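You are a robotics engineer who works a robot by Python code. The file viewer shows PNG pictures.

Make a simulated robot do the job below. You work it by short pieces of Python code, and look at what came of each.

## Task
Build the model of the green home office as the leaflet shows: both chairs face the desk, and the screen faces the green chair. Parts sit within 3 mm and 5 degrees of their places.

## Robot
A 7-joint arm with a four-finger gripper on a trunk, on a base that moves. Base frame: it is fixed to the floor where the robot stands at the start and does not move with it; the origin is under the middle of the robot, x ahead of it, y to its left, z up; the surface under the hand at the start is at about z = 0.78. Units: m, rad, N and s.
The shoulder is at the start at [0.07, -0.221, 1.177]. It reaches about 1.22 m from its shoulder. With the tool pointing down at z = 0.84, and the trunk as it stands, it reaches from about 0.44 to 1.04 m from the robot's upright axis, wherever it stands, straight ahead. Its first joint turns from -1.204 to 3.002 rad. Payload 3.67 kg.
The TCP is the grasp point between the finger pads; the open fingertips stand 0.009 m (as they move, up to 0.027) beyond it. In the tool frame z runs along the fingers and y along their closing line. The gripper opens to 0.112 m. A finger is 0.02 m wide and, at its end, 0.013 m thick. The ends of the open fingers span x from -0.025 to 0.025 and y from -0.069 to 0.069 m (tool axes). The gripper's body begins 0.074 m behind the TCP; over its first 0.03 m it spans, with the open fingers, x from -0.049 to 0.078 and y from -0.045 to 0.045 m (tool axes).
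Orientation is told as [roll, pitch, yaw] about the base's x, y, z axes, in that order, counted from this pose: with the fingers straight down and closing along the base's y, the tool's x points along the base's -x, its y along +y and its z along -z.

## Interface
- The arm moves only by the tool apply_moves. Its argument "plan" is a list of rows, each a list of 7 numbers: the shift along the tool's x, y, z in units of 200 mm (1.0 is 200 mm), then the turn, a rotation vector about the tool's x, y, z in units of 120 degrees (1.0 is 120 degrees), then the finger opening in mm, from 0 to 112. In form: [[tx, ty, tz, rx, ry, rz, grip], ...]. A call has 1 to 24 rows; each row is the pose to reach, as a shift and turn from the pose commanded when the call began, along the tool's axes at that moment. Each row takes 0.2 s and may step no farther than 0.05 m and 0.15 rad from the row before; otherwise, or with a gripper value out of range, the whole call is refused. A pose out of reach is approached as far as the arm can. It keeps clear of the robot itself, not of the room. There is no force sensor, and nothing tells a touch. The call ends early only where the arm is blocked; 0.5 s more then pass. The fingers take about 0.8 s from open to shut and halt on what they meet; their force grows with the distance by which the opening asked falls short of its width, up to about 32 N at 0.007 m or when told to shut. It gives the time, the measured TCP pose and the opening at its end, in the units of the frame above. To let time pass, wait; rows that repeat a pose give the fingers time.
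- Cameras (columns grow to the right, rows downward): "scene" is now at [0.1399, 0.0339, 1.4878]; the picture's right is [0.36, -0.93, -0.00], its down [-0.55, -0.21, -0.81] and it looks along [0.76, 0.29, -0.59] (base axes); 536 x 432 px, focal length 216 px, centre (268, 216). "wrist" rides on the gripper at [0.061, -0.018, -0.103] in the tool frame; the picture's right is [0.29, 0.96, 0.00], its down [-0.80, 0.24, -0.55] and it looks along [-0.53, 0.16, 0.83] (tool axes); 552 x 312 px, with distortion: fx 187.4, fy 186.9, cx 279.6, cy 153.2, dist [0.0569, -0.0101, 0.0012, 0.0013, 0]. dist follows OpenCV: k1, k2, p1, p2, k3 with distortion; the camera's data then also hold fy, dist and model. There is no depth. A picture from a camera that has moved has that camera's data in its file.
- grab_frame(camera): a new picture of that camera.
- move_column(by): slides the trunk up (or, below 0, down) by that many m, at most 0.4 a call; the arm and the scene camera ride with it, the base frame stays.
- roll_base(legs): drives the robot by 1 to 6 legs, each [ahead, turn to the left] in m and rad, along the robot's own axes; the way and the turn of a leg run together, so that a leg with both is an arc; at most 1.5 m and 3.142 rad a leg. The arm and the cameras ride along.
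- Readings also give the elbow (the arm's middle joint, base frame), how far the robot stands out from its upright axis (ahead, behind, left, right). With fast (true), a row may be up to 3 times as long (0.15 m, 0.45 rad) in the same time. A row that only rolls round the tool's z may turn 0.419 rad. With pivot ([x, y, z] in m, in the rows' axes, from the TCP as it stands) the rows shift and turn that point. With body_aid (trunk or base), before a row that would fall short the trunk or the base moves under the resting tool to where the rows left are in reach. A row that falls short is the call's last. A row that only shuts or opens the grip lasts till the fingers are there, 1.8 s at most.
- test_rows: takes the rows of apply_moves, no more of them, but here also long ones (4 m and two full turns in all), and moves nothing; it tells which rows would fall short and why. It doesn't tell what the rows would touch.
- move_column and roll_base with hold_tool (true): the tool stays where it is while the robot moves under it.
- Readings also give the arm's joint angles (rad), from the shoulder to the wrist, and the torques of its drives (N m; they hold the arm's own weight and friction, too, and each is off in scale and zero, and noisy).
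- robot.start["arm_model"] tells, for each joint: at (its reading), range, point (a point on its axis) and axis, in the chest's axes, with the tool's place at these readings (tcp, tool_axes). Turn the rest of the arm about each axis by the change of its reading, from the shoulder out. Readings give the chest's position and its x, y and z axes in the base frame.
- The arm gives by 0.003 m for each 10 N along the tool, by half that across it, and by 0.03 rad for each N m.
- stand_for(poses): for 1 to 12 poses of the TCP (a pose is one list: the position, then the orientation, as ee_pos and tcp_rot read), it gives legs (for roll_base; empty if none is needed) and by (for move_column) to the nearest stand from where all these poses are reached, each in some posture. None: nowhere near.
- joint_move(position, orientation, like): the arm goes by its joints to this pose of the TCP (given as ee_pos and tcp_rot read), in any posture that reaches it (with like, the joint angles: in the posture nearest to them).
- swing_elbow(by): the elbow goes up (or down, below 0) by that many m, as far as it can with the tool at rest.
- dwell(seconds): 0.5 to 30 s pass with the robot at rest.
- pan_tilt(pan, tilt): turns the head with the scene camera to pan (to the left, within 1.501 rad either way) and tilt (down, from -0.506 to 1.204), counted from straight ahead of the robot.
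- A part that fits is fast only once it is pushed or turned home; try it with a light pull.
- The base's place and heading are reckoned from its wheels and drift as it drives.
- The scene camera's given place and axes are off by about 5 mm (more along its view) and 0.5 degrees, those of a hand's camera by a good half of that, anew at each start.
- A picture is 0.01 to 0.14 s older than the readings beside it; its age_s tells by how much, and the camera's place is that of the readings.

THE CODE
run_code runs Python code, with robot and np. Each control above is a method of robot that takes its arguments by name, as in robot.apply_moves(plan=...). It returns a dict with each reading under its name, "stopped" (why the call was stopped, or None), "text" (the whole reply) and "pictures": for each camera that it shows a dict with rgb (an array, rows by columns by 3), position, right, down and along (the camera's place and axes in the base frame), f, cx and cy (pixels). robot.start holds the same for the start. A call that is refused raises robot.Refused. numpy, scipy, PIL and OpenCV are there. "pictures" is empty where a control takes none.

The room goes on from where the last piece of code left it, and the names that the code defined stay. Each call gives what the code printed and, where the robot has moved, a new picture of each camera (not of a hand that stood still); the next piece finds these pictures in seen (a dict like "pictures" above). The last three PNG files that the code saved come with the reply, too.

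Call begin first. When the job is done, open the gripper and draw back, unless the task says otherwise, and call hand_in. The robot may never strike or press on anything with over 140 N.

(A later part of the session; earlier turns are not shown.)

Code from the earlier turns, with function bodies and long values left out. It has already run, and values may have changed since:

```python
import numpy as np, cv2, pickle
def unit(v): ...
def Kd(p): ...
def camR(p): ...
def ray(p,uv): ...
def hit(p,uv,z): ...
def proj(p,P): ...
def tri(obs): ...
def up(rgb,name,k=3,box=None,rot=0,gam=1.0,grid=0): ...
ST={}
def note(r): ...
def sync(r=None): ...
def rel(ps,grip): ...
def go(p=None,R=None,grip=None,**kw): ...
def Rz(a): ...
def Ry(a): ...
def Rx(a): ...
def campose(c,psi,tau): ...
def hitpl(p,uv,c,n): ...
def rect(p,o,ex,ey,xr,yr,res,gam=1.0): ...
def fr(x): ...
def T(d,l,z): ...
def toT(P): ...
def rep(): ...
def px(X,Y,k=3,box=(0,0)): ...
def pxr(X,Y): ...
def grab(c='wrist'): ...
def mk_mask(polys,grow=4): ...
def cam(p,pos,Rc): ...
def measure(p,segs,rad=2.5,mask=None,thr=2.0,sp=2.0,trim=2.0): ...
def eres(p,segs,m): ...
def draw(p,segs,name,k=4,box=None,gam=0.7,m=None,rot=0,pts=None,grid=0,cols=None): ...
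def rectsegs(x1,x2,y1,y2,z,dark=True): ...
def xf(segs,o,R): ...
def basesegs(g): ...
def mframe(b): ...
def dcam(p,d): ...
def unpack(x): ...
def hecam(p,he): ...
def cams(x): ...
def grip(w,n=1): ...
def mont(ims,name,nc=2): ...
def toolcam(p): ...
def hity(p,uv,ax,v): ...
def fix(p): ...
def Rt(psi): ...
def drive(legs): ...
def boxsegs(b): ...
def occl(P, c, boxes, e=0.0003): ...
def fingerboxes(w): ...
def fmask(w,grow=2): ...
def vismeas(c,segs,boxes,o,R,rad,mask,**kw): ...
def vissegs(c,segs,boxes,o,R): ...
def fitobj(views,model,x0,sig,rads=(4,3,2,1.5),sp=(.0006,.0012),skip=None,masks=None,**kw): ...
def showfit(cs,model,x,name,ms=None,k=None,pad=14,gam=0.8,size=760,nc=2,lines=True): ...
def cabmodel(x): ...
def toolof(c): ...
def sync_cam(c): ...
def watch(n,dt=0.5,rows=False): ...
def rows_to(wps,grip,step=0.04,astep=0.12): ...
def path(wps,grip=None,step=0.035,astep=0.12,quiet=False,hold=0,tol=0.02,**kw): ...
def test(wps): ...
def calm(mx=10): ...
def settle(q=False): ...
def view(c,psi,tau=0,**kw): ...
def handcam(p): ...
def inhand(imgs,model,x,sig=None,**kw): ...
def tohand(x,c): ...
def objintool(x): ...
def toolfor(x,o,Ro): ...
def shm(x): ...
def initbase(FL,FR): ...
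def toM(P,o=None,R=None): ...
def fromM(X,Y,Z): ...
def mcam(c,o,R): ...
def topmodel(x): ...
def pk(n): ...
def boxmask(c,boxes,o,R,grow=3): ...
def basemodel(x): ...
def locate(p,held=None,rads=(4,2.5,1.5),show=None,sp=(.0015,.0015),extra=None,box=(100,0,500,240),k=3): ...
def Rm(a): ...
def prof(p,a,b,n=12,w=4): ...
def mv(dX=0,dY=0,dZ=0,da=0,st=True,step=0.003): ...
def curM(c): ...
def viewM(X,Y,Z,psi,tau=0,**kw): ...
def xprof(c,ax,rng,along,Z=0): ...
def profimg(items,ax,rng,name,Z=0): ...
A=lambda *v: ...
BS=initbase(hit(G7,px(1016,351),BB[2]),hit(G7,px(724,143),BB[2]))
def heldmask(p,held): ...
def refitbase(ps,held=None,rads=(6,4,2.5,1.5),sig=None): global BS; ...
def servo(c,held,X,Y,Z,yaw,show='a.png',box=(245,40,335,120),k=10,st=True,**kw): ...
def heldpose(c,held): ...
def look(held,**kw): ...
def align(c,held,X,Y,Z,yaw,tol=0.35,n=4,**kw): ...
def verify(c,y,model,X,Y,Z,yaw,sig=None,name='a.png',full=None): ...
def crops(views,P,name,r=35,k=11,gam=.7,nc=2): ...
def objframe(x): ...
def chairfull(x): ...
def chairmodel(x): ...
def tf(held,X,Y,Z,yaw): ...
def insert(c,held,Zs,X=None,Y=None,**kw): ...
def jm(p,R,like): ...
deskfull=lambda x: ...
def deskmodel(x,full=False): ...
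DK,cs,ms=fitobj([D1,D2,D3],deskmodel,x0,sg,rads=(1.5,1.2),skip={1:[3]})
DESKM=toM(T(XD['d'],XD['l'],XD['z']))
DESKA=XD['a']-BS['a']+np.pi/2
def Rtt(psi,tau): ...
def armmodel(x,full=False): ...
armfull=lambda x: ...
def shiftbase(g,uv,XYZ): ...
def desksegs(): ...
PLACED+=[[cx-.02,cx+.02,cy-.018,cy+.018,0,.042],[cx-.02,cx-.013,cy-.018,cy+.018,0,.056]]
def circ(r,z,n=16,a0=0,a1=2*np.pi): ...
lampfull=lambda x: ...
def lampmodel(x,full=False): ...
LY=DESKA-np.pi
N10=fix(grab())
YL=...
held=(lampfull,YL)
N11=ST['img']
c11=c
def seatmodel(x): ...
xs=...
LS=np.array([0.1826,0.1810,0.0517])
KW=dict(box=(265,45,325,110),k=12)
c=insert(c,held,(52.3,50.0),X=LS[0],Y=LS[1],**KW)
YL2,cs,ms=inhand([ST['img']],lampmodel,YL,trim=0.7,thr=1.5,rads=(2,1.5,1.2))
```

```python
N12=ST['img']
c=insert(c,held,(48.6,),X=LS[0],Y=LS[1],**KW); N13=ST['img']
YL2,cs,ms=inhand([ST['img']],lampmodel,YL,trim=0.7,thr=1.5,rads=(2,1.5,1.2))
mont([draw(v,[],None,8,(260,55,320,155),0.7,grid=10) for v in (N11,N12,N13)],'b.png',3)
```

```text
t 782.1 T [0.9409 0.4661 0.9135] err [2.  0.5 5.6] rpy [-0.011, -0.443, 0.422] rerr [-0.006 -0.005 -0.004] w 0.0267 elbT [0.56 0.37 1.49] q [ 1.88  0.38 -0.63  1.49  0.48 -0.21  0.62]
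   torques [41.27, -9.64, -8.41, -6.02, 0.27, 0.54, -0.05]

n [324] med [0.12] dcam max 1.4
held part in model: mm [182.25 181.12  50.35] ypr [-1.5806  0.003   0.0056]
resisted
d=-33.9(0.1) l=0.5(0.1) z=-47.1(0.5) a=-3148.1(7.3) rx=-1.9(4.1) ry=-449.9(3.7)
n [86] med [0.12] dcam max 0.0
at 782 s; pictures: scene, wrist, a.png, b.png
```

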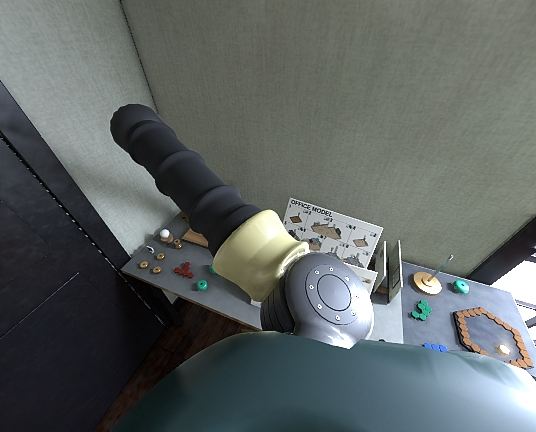

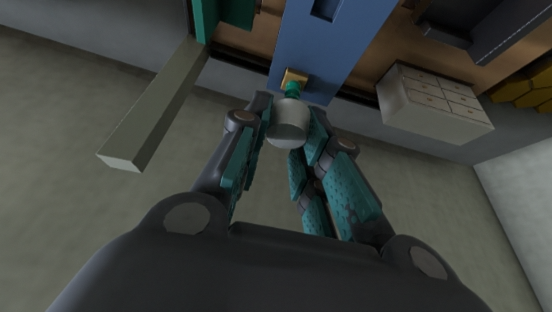

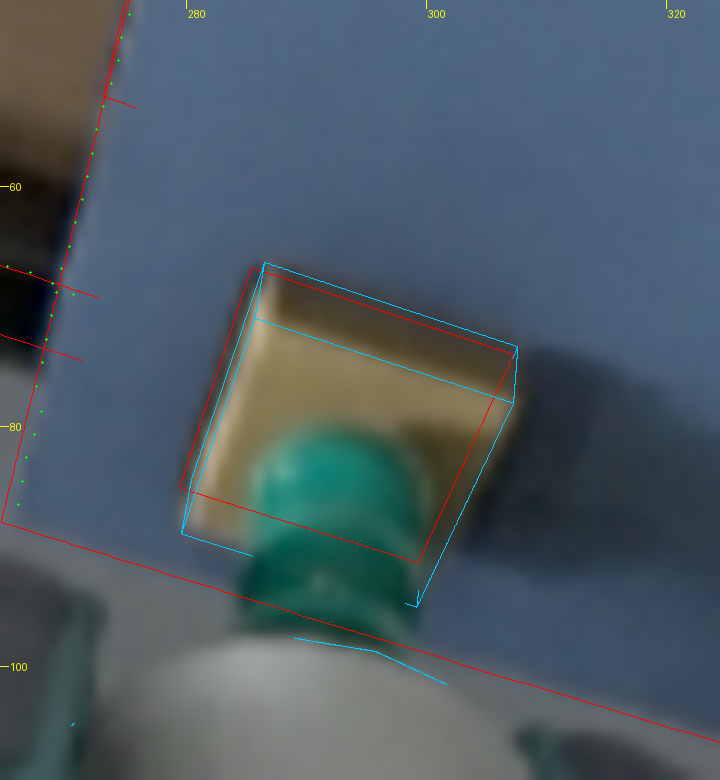

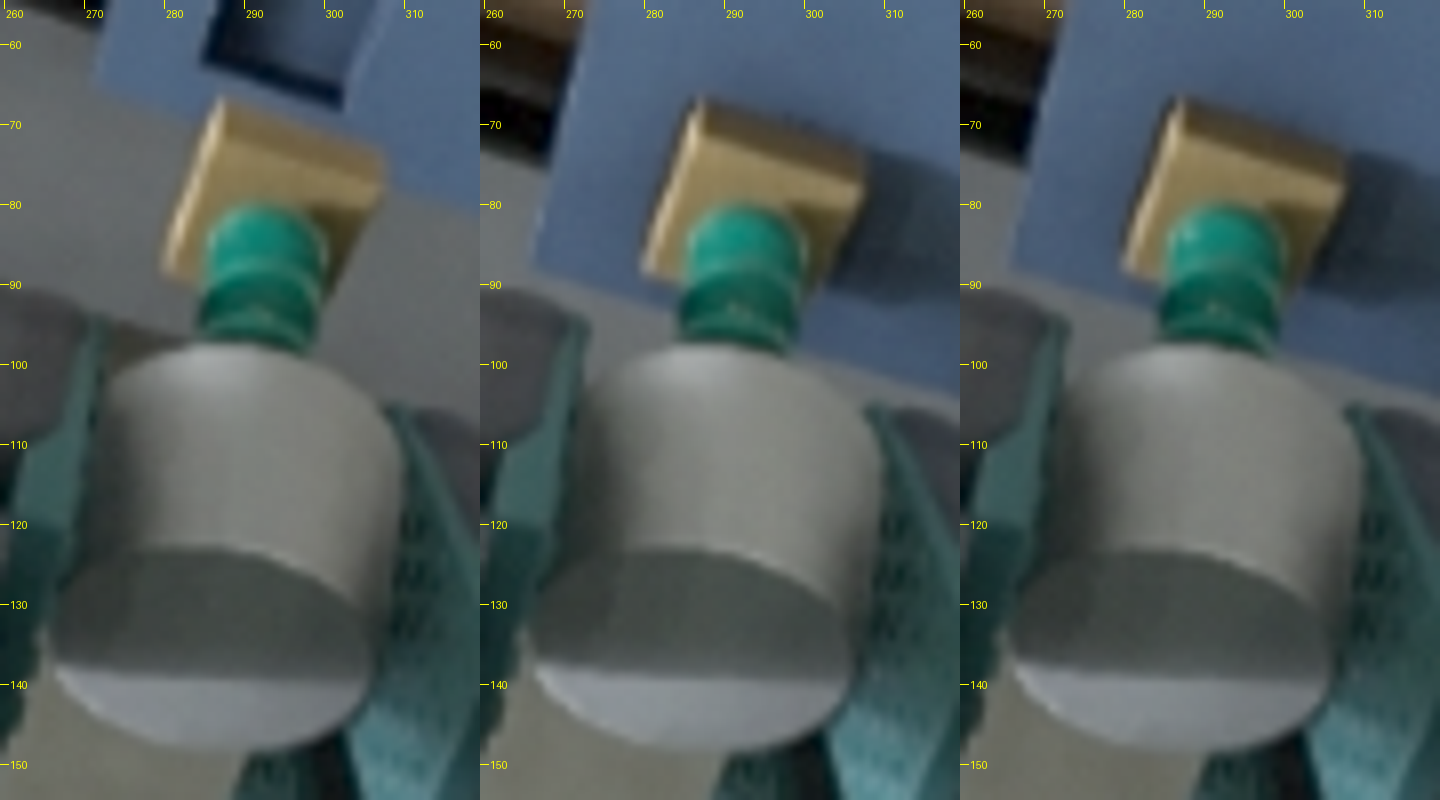

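```python
mv(0,0,3.8); c=look(held,**KW)
def nudge(c,held,X,Y,Z,tol=0.2,n=5,gain=0.8,**kw):
    for i in range(n):
        P,e=heldpose(c,held); d=np.array([X,Y,Z])*1000-P
        if np.abs(d[:2]).max()<tol and abs(d[2])<0.8: print('aligned'); return c
        mv(*(d*gain)); c=look(held,**kw)
    return c
c=nudge(c,held,0.1827,0.1818,0.0515,**KW)
```

```text
t 784.6 T [0.9396 0.4658 0.9135] err [0.7 0.2 1.8] rpy [-0.011, -0.443, 0.422] rerr [-0.006 -0.005 -0.004] w 0.0267 elbT [0.56 0.37 1.49] q [ 1.88  0.37 -0.63  1.5   0.48 -0.21  0.62]

n [326] med [0.11] dcam max 1.2
held part in model: mm [182.38 180.79  51.52] ypr [-1.581   0.0029  0.0058]
t 787.0 T [0.9403 0.4635 0.9142] err [ 0.5 -1.9  2.6] rpy [-0.011, -0.443, 0.422] rerr [-0.006 -0.005 -0.004] w 0.0267 elbT [0.56 0.37 1.49] q [ 1.88  0.38 -0.63  1.5   0.48 -0.21  0.62]

n [340] med [0.14] dcam max 1.5
held part in model: mm [183.21 181.79  51.48] ypr [-1.5808  0.0032  0.0051]
t 789.1 T [0.9394 0.4648 0.9147] err [-0.4 -1.   3. ] rpy [-0.011, -0.443, 0.422] rerr [-0.006 -0.005 -0.004] w 0.0267 elbT [0.56 0.37 1.49] q [ 1.88  0.37 -0.63  1.5   0.48 -0.21  0.62]

n [323] med [0.12] dcam max 1.6
held part in model: mm [182.41 181.11  51.76] ypr [-1.5809  0.0032  0.0058]
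t 791.4 T [0.9418 0.4656 0.914 ] err [1.5 0.  2.5] rpy [-0.011, -0.443, 0.422] rerr [-0.006 -0.005 -0.004] w 0.0267 elbT [0.57 0.37 1.49] q [ 1.88  0.38 -0.63  1.49  0.48 -0.21  0.62]

n [333] med [0.12] dcam max 1.3
held part in model: mm [183.07 182.2   51.79] ypr [-1.5812  0.0032  0.0056]
t 793.6 T [0.9401 0.4645 0.9136] err [ 0.2 -1.3  2.4] rpy [-0.011, -0.443, 0.422] rerr [-0.006 -0.005 -0.004] w 0.0267 elbT [0.56 0.37 1.49] q [ 1.88  0.38 -0.63  1.49  0.48 -0.21  0.62]

n [326] med [0.12] dcam max 1.2
held part in model: mm [182.3  181.39  50.89] ypr [-1.5809  0.0031  0.0055]
t 795.9 T [0.9393 0.4647 0.9143] err [-1.  -0.9  2.6] rpy [-0.011, -0.443, 0.422] rerr [-0.006 -0.005 -0.004] w 0.0267 elbT [0.56 0.37 1.49] q [ 1.88  0.37 -0.63  1.5   0.48 -0.21  0.62]

n [329] med [0.12] dcam max 1.4
held part in model: mm [182.43 181.13  52.03] ypr [-1.581   0.0025  0.0057]
at 796 s; pictures: scene, wrist, a.png
```

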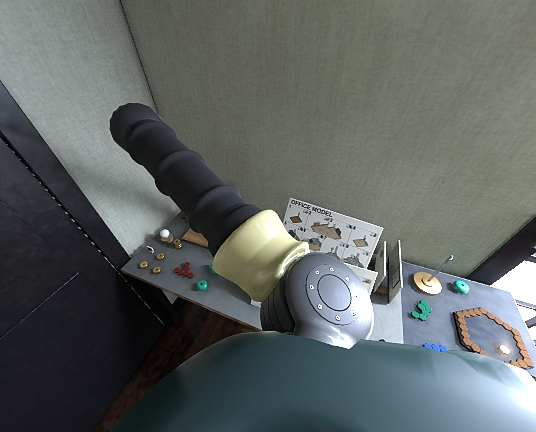

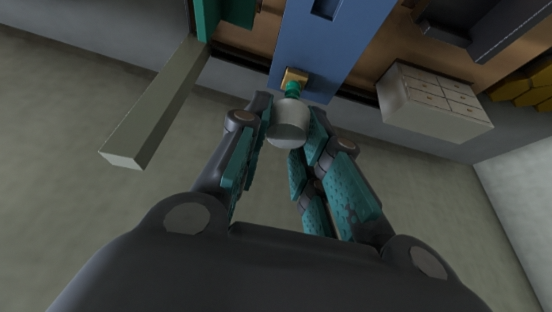

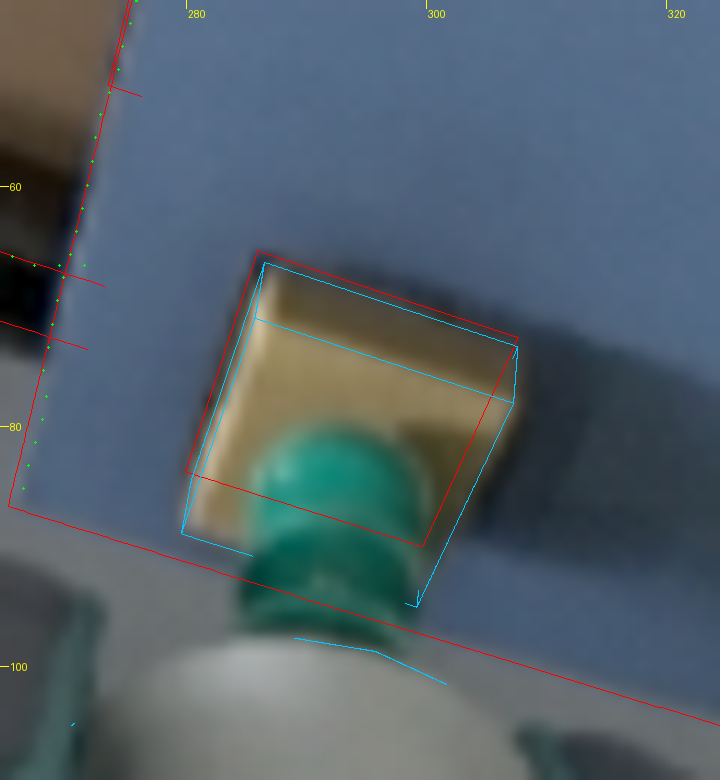

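```python
mv(0.15,0.6,-1.0); c=look(held,**KW)
P,e=heldpose(c,held)
mv(np.clip(182.7-P[0],-.2,.2),np.clip(181.8-P[1],-.3,.3),-1.5); c=look(held,**KW); print(ST['r']['joint torques'])
YL2,cs,ms=inhand([ST['img']],lampmodel,YL,trim=0.7,thr=1.5,rads=(2,1.5,1.2))
```

```text
t 798.2 T [0.9411 0.4648 0.9133] err [ 0.2 -0.6  2.6] rpy [-0.011, -0.443, 0.422] rerr [-0.006 -0.005 -0.004] w 0.0267 elbT [0.56 0.37 1.49] q [ 1.88  0.38 -0.63  1.49  0.48 -0.21  0.62]

n [330] med [0.12] dcam max 1.5
held part in model: mm [182.82 182.64  50.62] ypr [-1.5809  0.0032  0.0054]
t 800.5 T [0.9412 0.4652 0.9111] err [ 0.6 -0.3  1.9] rpy [-0.013, -0.445, 0.424] rerr [-0.007 -0.007 -0.003] w 0.0267 elbT [0.56 0.37 1.49] q [ 1.87  0.38 -0.63  1.49  0.48 -0.21  0.62]

n [324] med [0.11] dcam max 1.8
held part in model: mm [182.23 182.12  49.51] ypr [-1.5803  0.0042  0.0062]
[42.6, -11.7, -8.97, -7.65, 0.25, 0.64, 0.06]
d=-33.7(0.1) l=0.5(0.1) z=-47.4(0.5) a=-3148.2(7.2) rx=-1.8(4.1) ry=-445.9(3.8)
n [86] med [0.16] dcam max 0.0
at 800 s; pictures: scene, wrist, a.png
```

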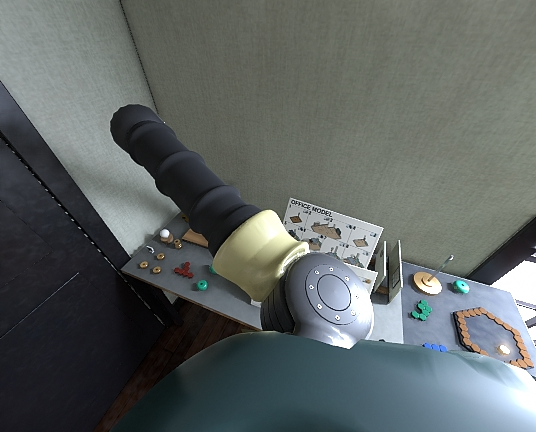

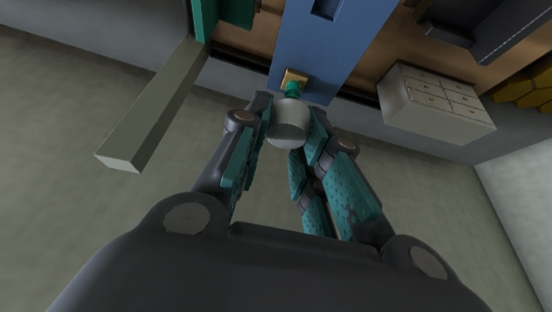

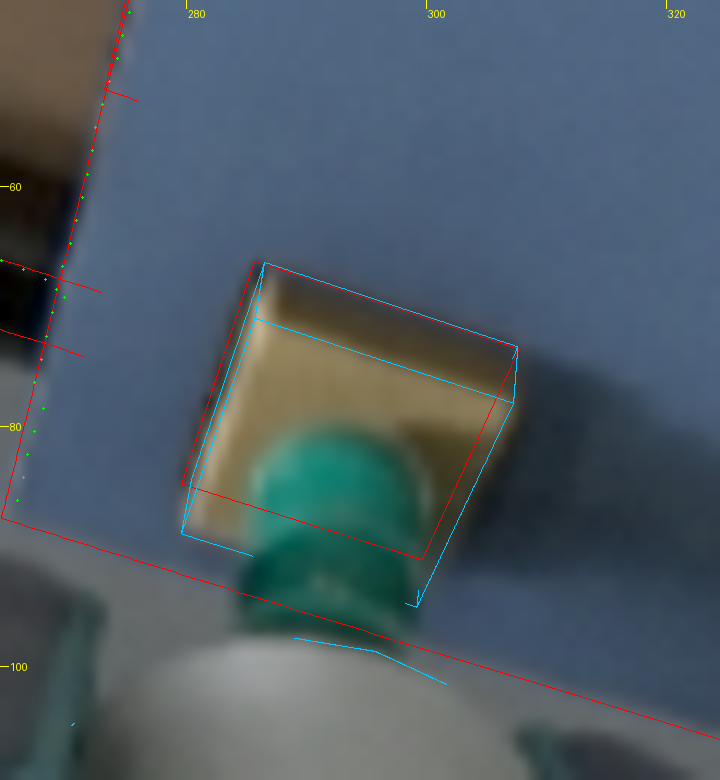

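```python
for i in range(4):
    P,e=heldpose(c,held)
    mv(np.clip(182.6-P[0],-.15,.15),0,-1.8); c=look(held,**KW); print(ST['r']['joint torques'])
    YL2,cs,ms=inhand([ST['img']],lampmodel,YL,trim=0.7,thr=1.5,rads=(2,1.5,1.2))
    if heldpose(c,held)[0][2]>P[2]-0.7: print('resisted'); break
```

```text
t 802.8 T [0.9414 0.4647 0.91  ] err [ 0.8 -0.7  2.6] rpy [-0.01, -0.444, 0.422] rerr [-0.005 -0.005 -0.004] w 0.0267 elbT [0.56 0.37 1.49] q [ 1.87  0.38 -0.62  1.49  0.48 -0.21  0.62]

n [337] med [0.12] dcam max 1.2
held part in model: mm [182.76 182.73  47.66] ypr [-1.5814  0.0037  0.0059]
[42.69, -11.24, -10.05, -8.25, 0.19, 0.95, -0.01]
d=-33.7(0.1) l=0.6(0.1) z=-47.4(0.5) a=-3148.6(7.8) rx=-1.4(4.1) ry=-445.0(4.1)
n [86] med [0.22] dcam max 0.0
t 804.9 T [0.941  0.4644 0.9083] err [ 0.5 -1.2  2.7] rpy [-0.01, -0.444, 0.422] rerr [-0.005 -0.005 -0.004] w 0.0267 elbT [0.56 0.37 1.49] q [ 1.87  0.38 -0.62  1.49  0.48 -0.21  0.62]

n [343] med [0.15] dcam max 1.2
held part in model: mm [182.78 182.43  45.72] ypr [-1.5816  0.005   0.0058]
[42.56, -11.06, -10.51, -8.34, 0.2, 0.96, 0.04]
d=-33.6(0.1) l=0.7(0.1) z=-47.5(0.5) a=-3147.0(7.7) rx=-1.9(4.0) ry=-444.0(4.0)
n [71] med [0.18] dcam max 0.0
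t 807.0 T [0.941  0.4658 0.9064] err [0.4 0.1 2.6] rpy [-0.012, -0.445, 0.425] rerr [-0.006 -0.007 -0.002] w 0.0267 elbT [0.56 0.37 1.49] q [ 1.87  0.38 -0.62  1.48  0.48 -0.21  0.62]

n [340] med [0.14] dcam max 1.8
held part in model: mm [182.23 182.17  45.3 ] ypr [-1.5802  0.0046  0.006 ]
[41.75, -10.34, -7.05, -7.51, 0.32, 0.67, 0.08]
d=-33.4(0.1) l=0.7(0.1) z=-47.8(0.5) a=-3145.9(7.7) rx=-2.1(4.1) ry=-441.8(4.1)
n [72] med [0.17] dcam max 0.0
resisted
at 807 s; pictures: scene, wrist, a.png
```

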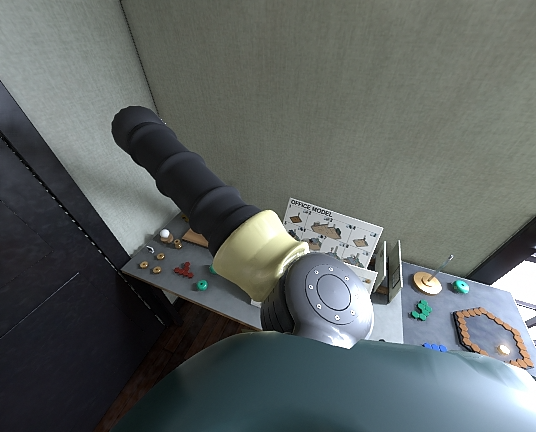

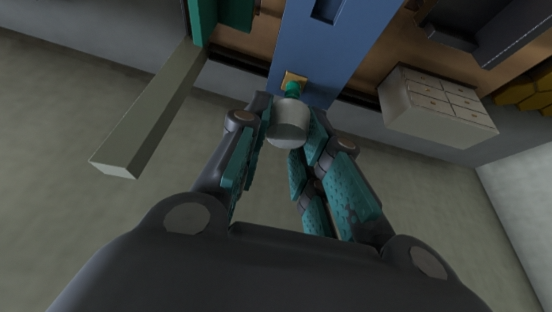

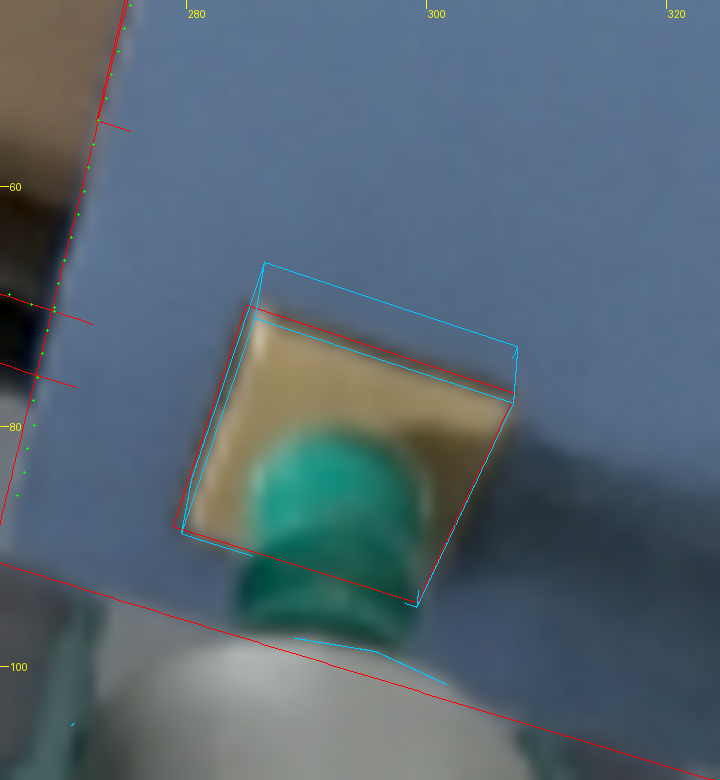

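```python
mv(0,0,-1.3); c=look(held,**KW); print(ST['r']['joint torques'])
z_=heldpose(c,held)[0][2]
assert z_>44.4
mv(0,-0.2,2.0); c=look(held,**KW)
grip(35,3); calm(); N14=fix(grab()); c14=locate(N14,held,show='b.png',box=(255,45,335,160),k=7)
```

```text
t 809.1 T [0.9408 0.4659 0.9064] err [0.2 0.2 3.9] rpy [-0.012, -0.445, 0.424] rerr [-0.006 -0.007 -0.003] w 0.0267 elbT [0.56 0.37 1.49] q [ 1.87  0.38 -0.62  1.48  0.48 -0.2   0.62]

n [334] med [0.12] dcam max 1.6
held part in model: mm [182.25 182.02  45.38] ypr [-1.5802  0.0038  0.0054]
[40.85, -9.97, -6.49, -6.37, 0.27, 0.23, -0.01]
t 811.3 T [0.9407 0.4658 0.9065] err [0.3 0.1 2. ] rpy [-0.011, -0.444, 0.422] rerr [-0.006 -0.005 -0.004] w 0.0267 elbT [0.56 0.37 1.49] q [ 1.87  0.38 -0.62  1.49  0.48 -0.2   0.62]

n [352] med [0.13] dcam max 1.5
held part in model: mm [182.26 181.96  45.38] ypr [-1.581   0.0033  0.0051]
grip 35 -> 0.0349 None

n [340] med [0.14] dcam max 1.3
held part in model: mm [182.35 181.69  44.5 ] ypr [-1.5805  0.0033  0.0053]
at 814 s; pictures: scene, wrist, a.png, b.png
```

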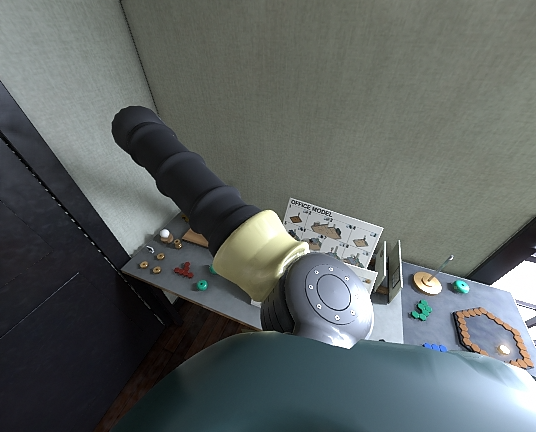

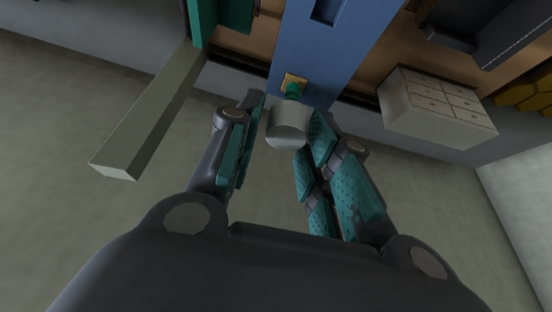

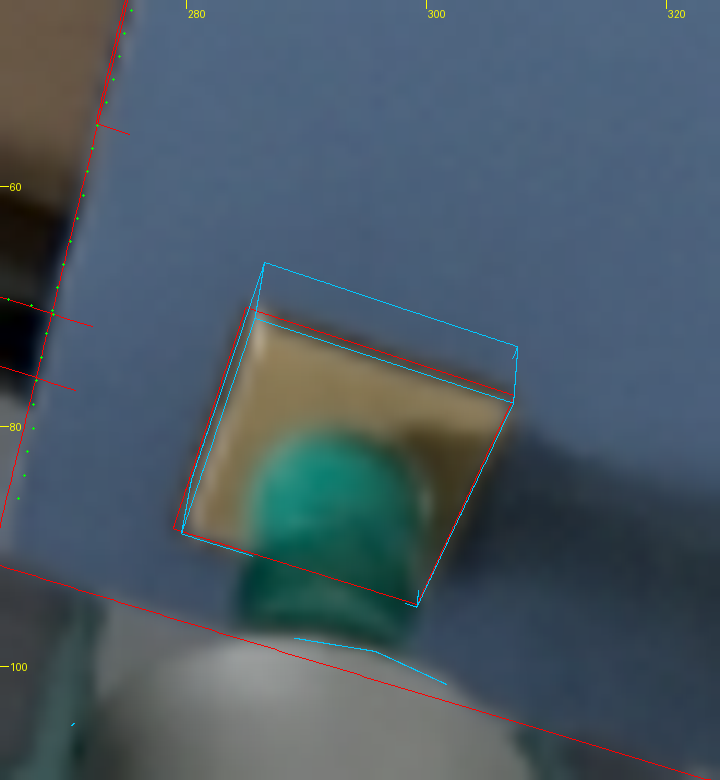

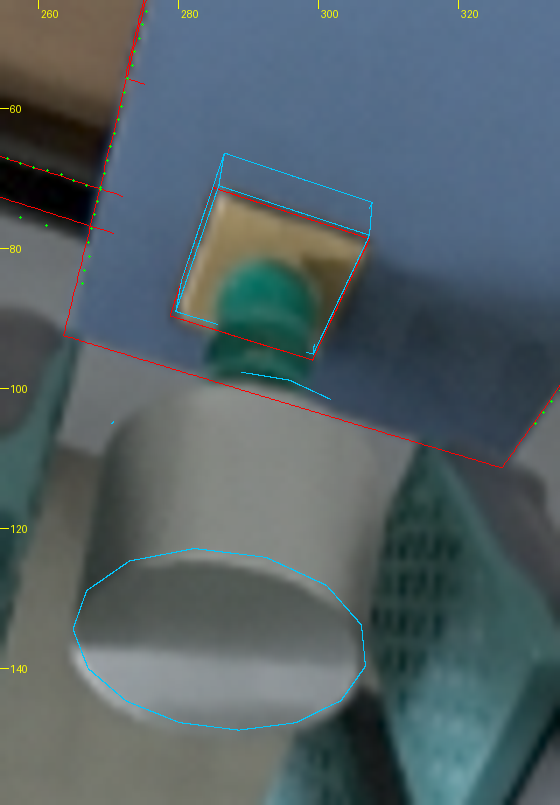

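```python
mv(0,0,35,step=0.008); 
go(ST['cp']+Rm(0)@np.array([0,-0.03,0.02]),step=0.015,quiet=True); calm()
g=fix(grab()); cA=locate(g); N15=g
X3=verify(cA,YL,lampmodel,LS[0],LS[1],0.0465,LY,full=lampfull)
PLACED.append([LS[0]-.013,LS[0]+.013,LS[1]-.013,LS[1]+.013,0.082,0.102]); PLACED.append([LS[0]-.005,LS[0]+.005,LS[1]-.005,LS[1]+.005,0.052,0.082])
up(g['rgb'],'b.png',k=3,gam=0.8)
```

```text
t 817.4 T [0.9401 0.4657 0.9408] err [-0.3  0.1  1.3] rpy [-0.012, -0.443, 0.422] rerr [-0.007 -0.005 -0.005] w 0.0349 elbT [0.56 0.36 1.52] q [ 1.93  0.36 -0.65  1.52  0.47 -0.22  0.61]

n [416] med [0.15] dcam max 1.3
d=930.4(0.5) l=465.9(0.2) z=849.1(0.7) a=-3113.7(9.4)
n [64] med [0.18] dcam max 0.0
in model [182.2 182.3  45.2] want [182.6 181.   46.5] dyaw -0.0016 0 0
at 821 s; pictures: scene, wrist, a.png, b.png
```

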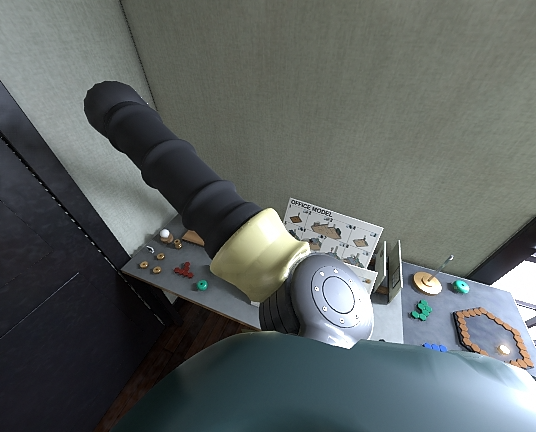

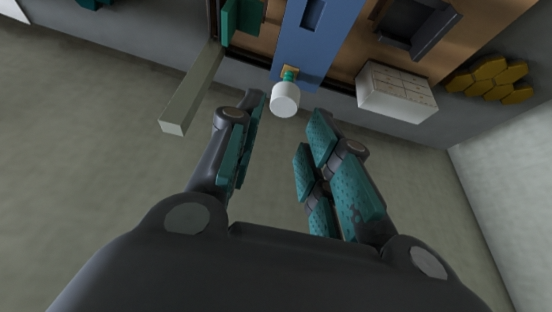

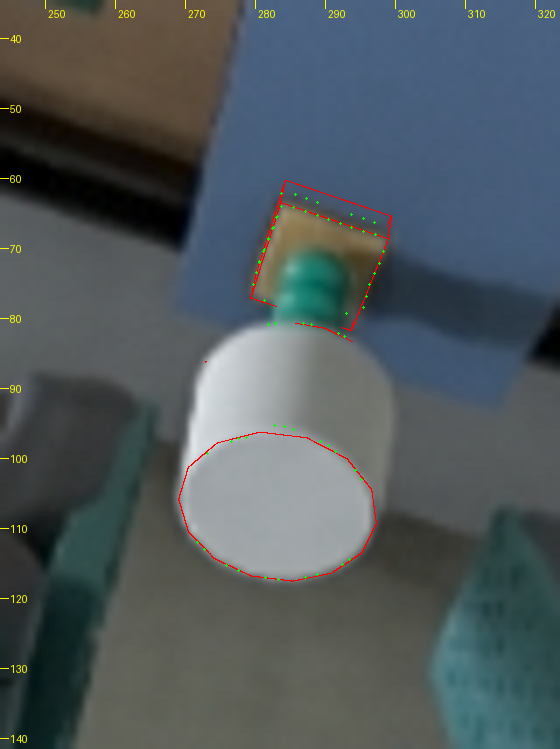

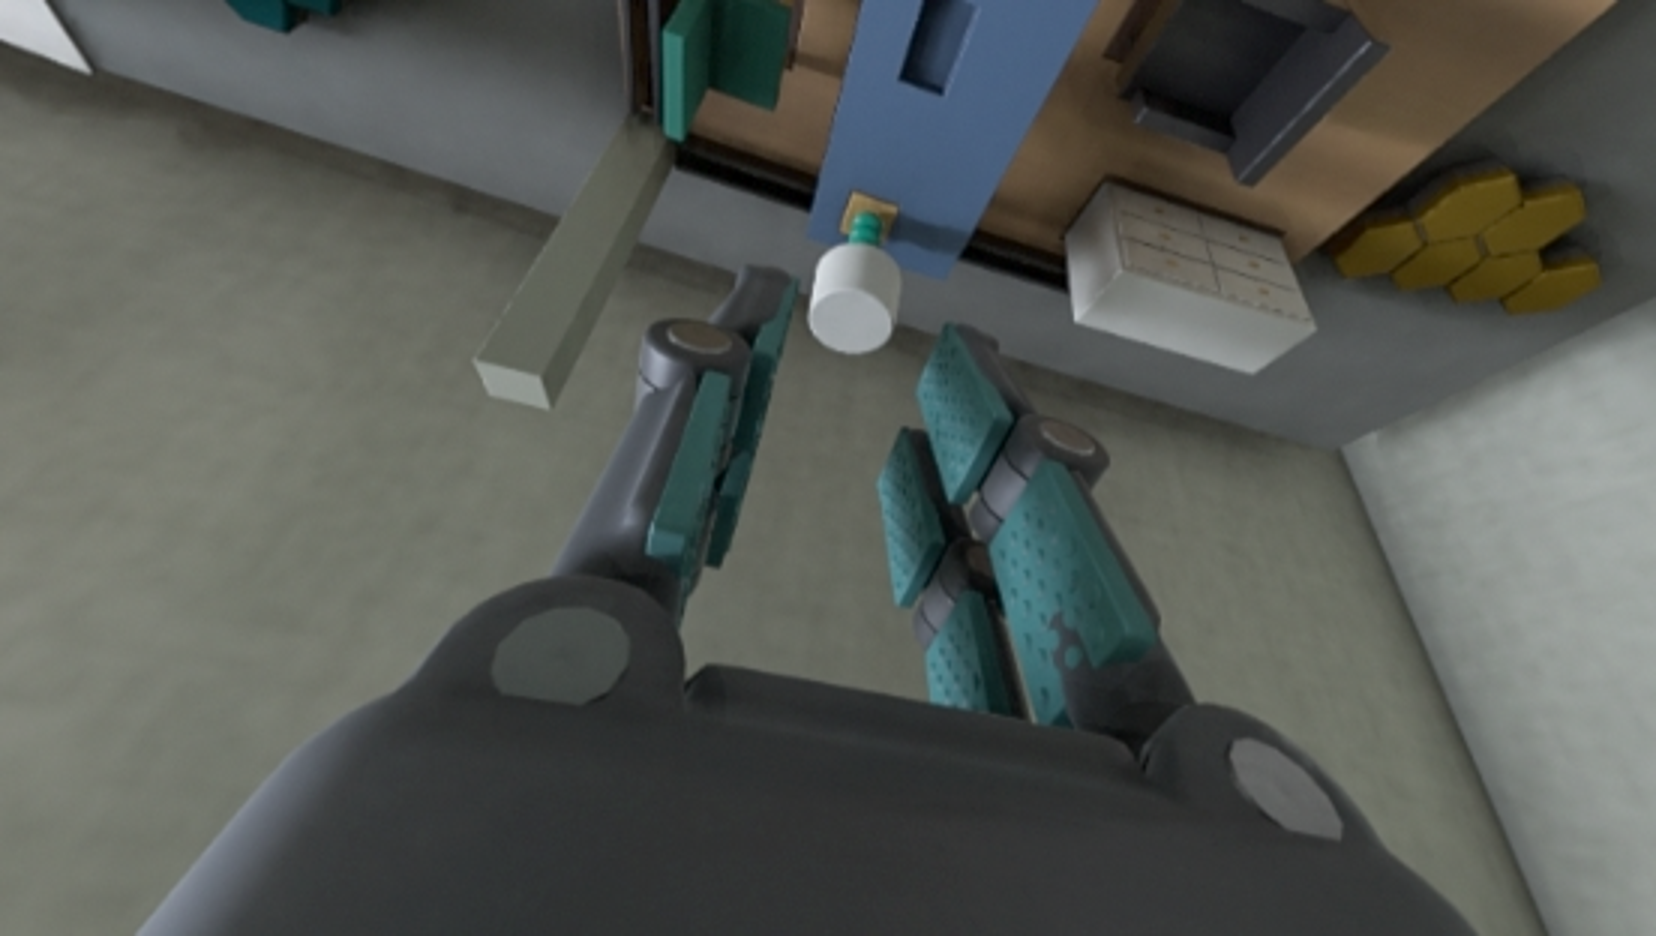

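```python
Rv=Rz(BS['a'])@Rtt(0,25)
path([(fromM(0.180,0.110,0.165),Rv),(fromM(0.180,0.110,0.135),Rv)],quiet=True); calm(); S1=fix(grab()); cS1=locate(S1)
go(fromM(0.165,0.095,0.14),Rz(BS['a'])@Rtt(0,20),quiet=True); calm(); S2=fix(grab()); cS2=locate(S2)
SS=DESKM+Rz(DESKA)@np.array([(DK['b1']+DK['b2'])/2,(DK['b3']+DK['b4'])/2,DK['H']]); print('seat',SS)
xs,cs,ms=fitobj([cS1,cS2],seatmodel,dict(X=SS[0],Y=SS[1],Z=SS[2],a=LY+np.pi/2,sx=.0137,sy=.0205),dict(X=.001,Y=.001,sx=.001,sy=.001),sp=(1e-6,1e-6),rads=(2,1.5))
showfit(cs,seatmodel,xs,'b.png',ms,pad=20)
```

```text
n [437] med [0.21] dcam max 2.4

n [369] med [0.13] dcam max 2.0
seat [0.1804 0.1283 0.0517]
X=180.8(0.1) Y=128.0(0.2) sx=12.9(0.2) sy=20.4(0.3)
n [30, 13] med [0.07, 0.06] dcam max 0.0
at 828 s; pictures: scene, wrist, b.png
```

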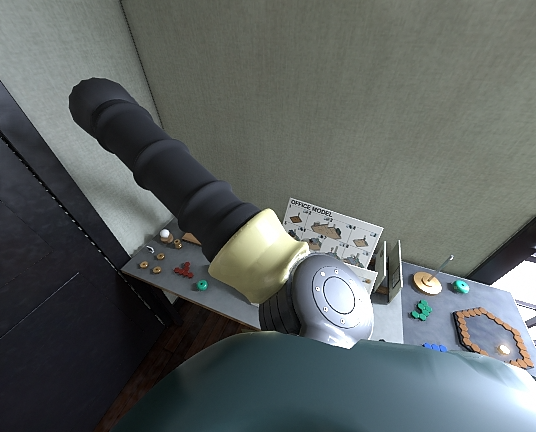

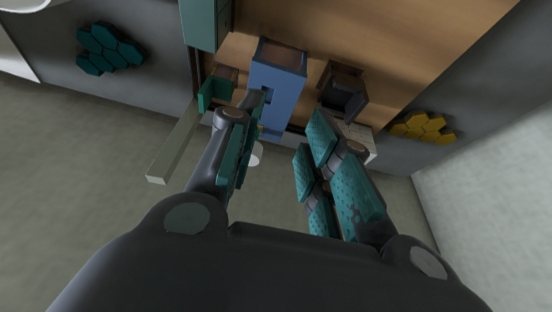

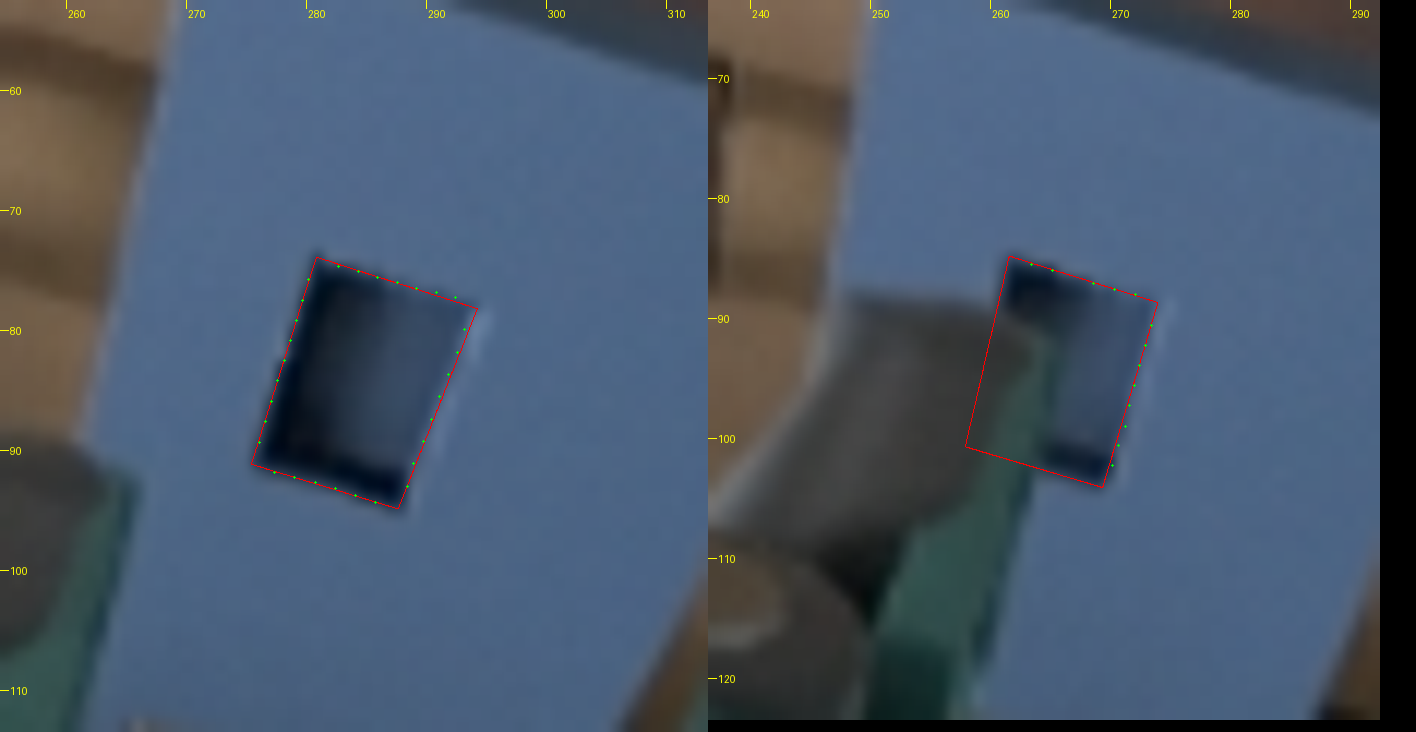

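```python
SS=np.array([0.1805,0.1280,0.0517])
p0=toT(ST['cp'])
path([(T(p0[0]-0.02,p0[1],1.06),None),(T(0.66,0.30,1.12),Rtt(0,10))],grip=60)
print(ST['r']['text'])
```

```text
t 833.0 T [0.6594 0.3003 1.1205] err [-0.6  0.3  0.5] rpy [-0.003, -0.181, 0.388] rerr [-0.    -0.007 -0.001] w 0.0594 elbT [0.44 0.22 1.78] q [ 2.53  0.12 -0.61  2.3   0.48 -0.2   0.57]
time: 833.0
ee_pos: [0.4968, 0.5275, 1.1205]
tcp_rot: [-0.003, -0.181, 0.388]
gripper_width: 0.0594
joint angles: [2.534, 0.124, -0.613, 2.304, 0.48, -0.197, 0.574]
joint torques: [30.48, -14.22, -4.0, -6.21, 0.26, 0.62, -0.15]
elbow: [0.3219, 0.3704, 1.7799]
joints allow a turn about the tool's z of: [3.142, -5.236]
trunk travel left (down, up): [-0.822, 0.018]
robot x, y, heading: [0.2033, -0.1085, 1.995]
stands out: [0.525, 0.28, 0.3, 0.561]
chest position: [0.2057, -0.1106, 1.3752]
chest axes: [[-0.4123, 0.911, -0.0001], [-0.911, -0.4123, 0.0004], [0.0004, 0.0003, 1.0]]
head pan, tilt: [-1.201, 0.75]
at 833 s; pictures: scene, wrist
```

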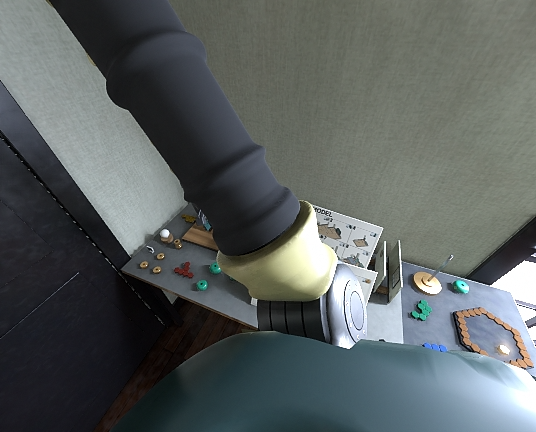

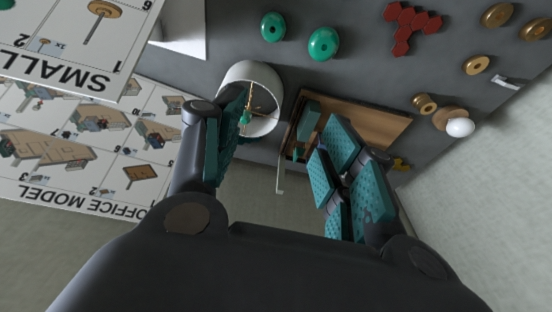

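```python
drive([[0.2,0]]); calm(); sync()
g=view(T(0.55,0.60,1.13),0.5,10); V1=g
up(g['rgb'],'a.png',k=3,gam=0.8,grid=20)
```

```text
stopped None robotT [0.144  0.0197 0.    ] 1.604
t 835.0 T [0.6532 0.5021 1.1216] err [0. 0. 0.] rpy [-0.005, -0.181, 0.388] rerr [0. 0. 0.] w 0.0594 elbT [0.43 0.42 1.78] q [ 2.53  0.12 -0.61  2.3   0.48 -0.2   0.57]
t 841.1 T [0.6208 0.6393 1.0409] err [-0.   1.1  1.3] rpy [0.049, -0.165, 0.595] rerr [-0.003  0.001  0.004] w 0.0594 elbT [0.45 0.5  1.7 ] q [ 2.33  0.17 -0.42  2.06  0.46 -0.17  0.55]
at 841 s; pictures: scene, wrist, a.png
```

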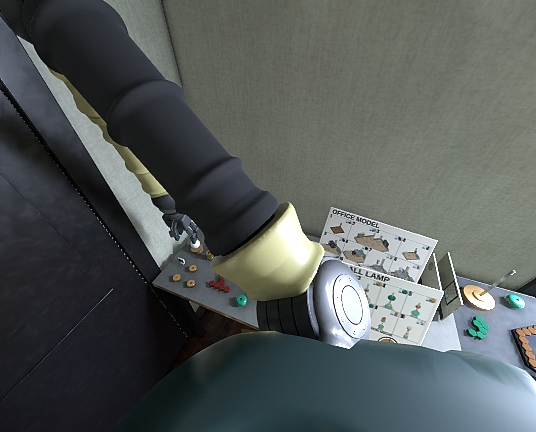

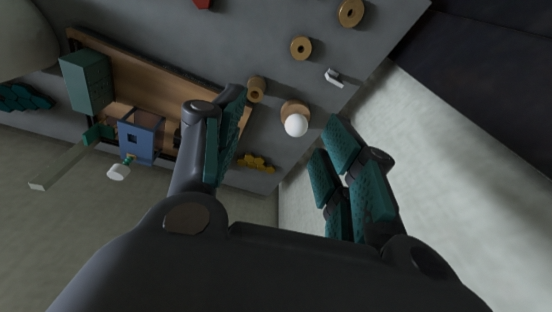

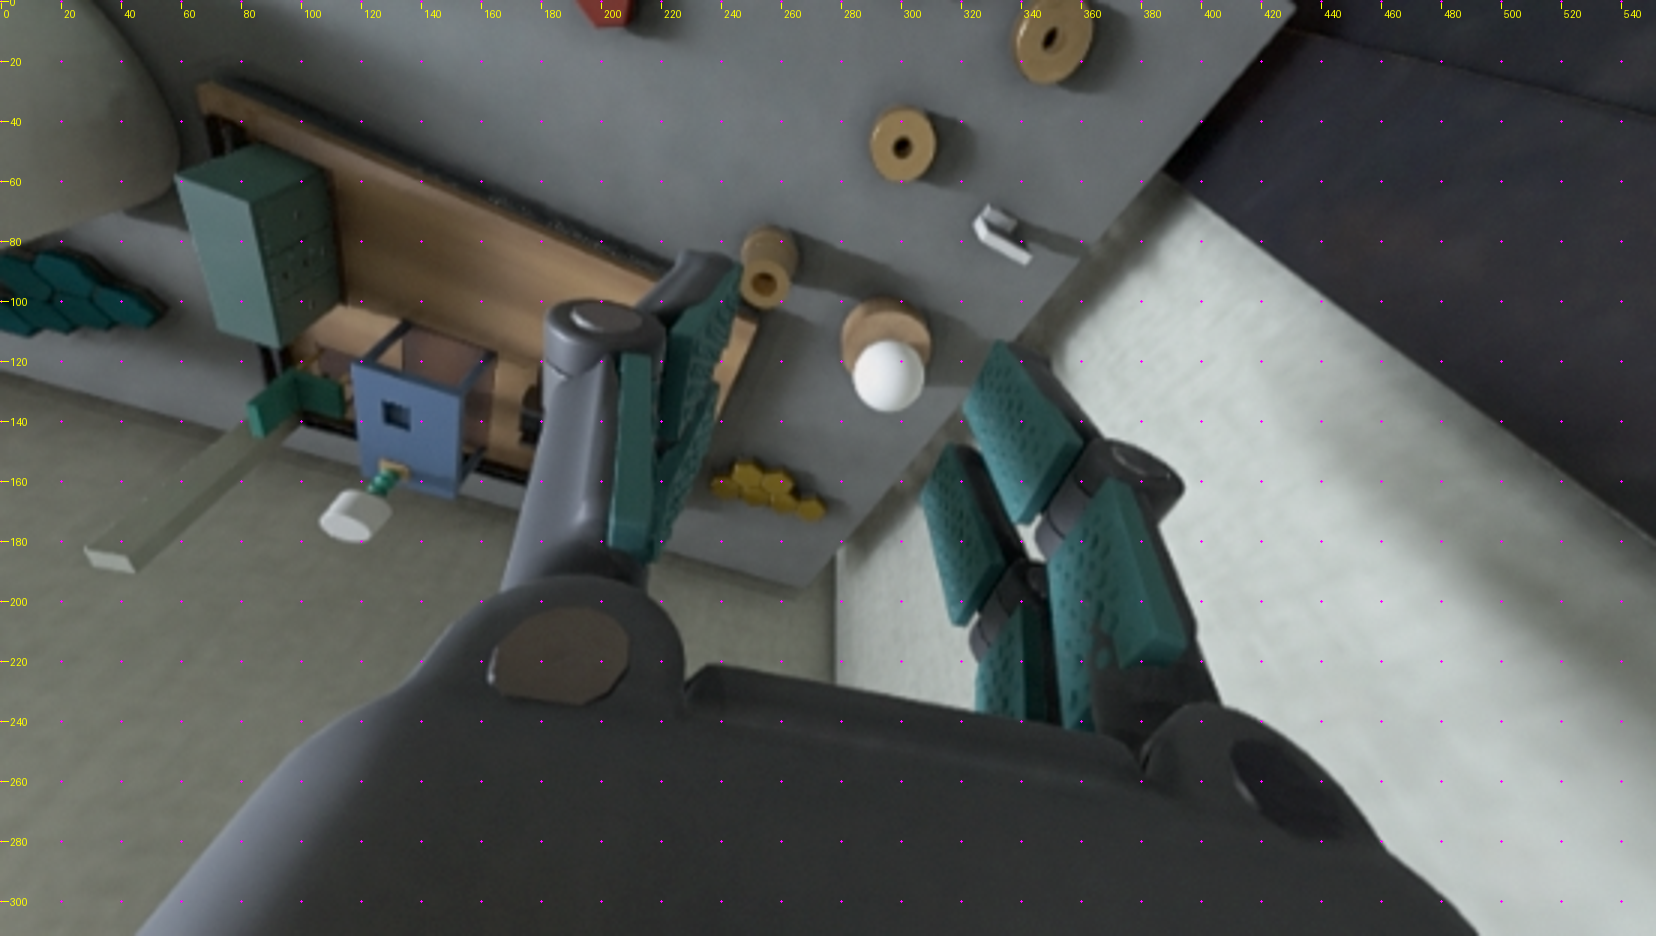

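```python
for n,(X,Y,z) in dict(foot=(995,218,.784),top1=(978,225,.82),top2=(1028,260,.82),edge1=(1295,5,.779),edge2=(800,597,.779),edge3=(1020,335,.779),disc=(903,145,.79),bulb=(886,340,.785),cup=(768,250,.785),wallfloor=(1162,170,0)).items():
    print(n,toT(hit(V1,px(X,Y),z)))
draw(V1,[],'a.png',16,(310,55,360,100),gam=0.9,grid=5)
print(toT(V1['position']))
```

```text
foot [0.6183 0.7428 0.784 ]
top1 [0.6185 0.7223 0.82  ]
top2 [0.6206 0.7593 0.82  ]
edge1 [0.4776 0.8056 0.779 ]
edge2 [1.0475 0.8216 0.779 ]
edge3 [0.6739 0.8128 0.779 ]
disc [0.6109 0.6717 0.79  ]
bulb [0.7194 0.7294 0.785 ]
cup [0.7004 0.631  0.785 ]
wallfloor [0.5636 1.2779 0.    ]
[0.5508 0.5994 1.1318]
at 841 s; pictures: a.png
```

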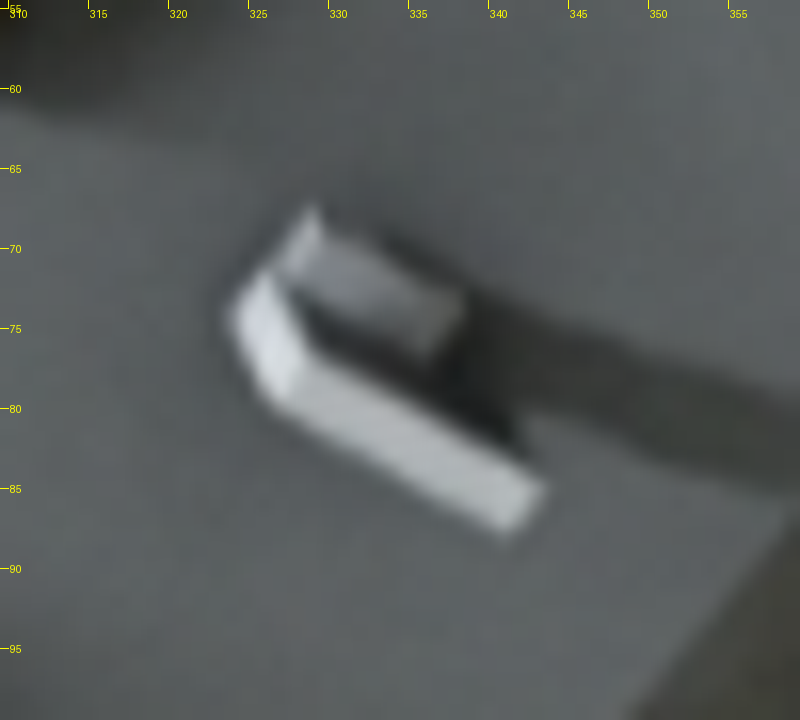

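```python
V2=view(T(0.50,0.70,1.02),0.35,15)
V3=view(T(0.62,0.58,1.04),1.5,15)
up(V2['rgb'],'a.png',k=3,gam=0.8,grid=20); up(V3['rgb'],'b.png',k=3,gam=0.8,grid=20)
crops([V2,V3],T(0.622,0.742,0.80),'c.png',r=30,k=12,gam=0.7)
```

```text
t 844.7 T [0.5812 0.7304 0.9374] err [-1.6  0.5  0.4] rpy [0.074, -0.248, 0.444] rerr [-0.004  0.001  0.008] w 0.0594 elbT [0.36 0.58 1.58] q [ 2.04  0.01 -0.37  1.82  0.63 -0.16  0.76]
t 850.0 T [0.6277 0.6671 0.9563] err [ 1.1 -0.8 -0.7] rpy [0.079, -0.246, 1.58] rerr [-0.004  0.002 -0.005] w 0.0594 elbT [0.61 0.48 1.63] q [ 2.26  0.5  -0.25  1.98 -0.14  0.05 -0.02]
at 850 s; pictures: scene, wrist, a.png, b.png, c.png
```

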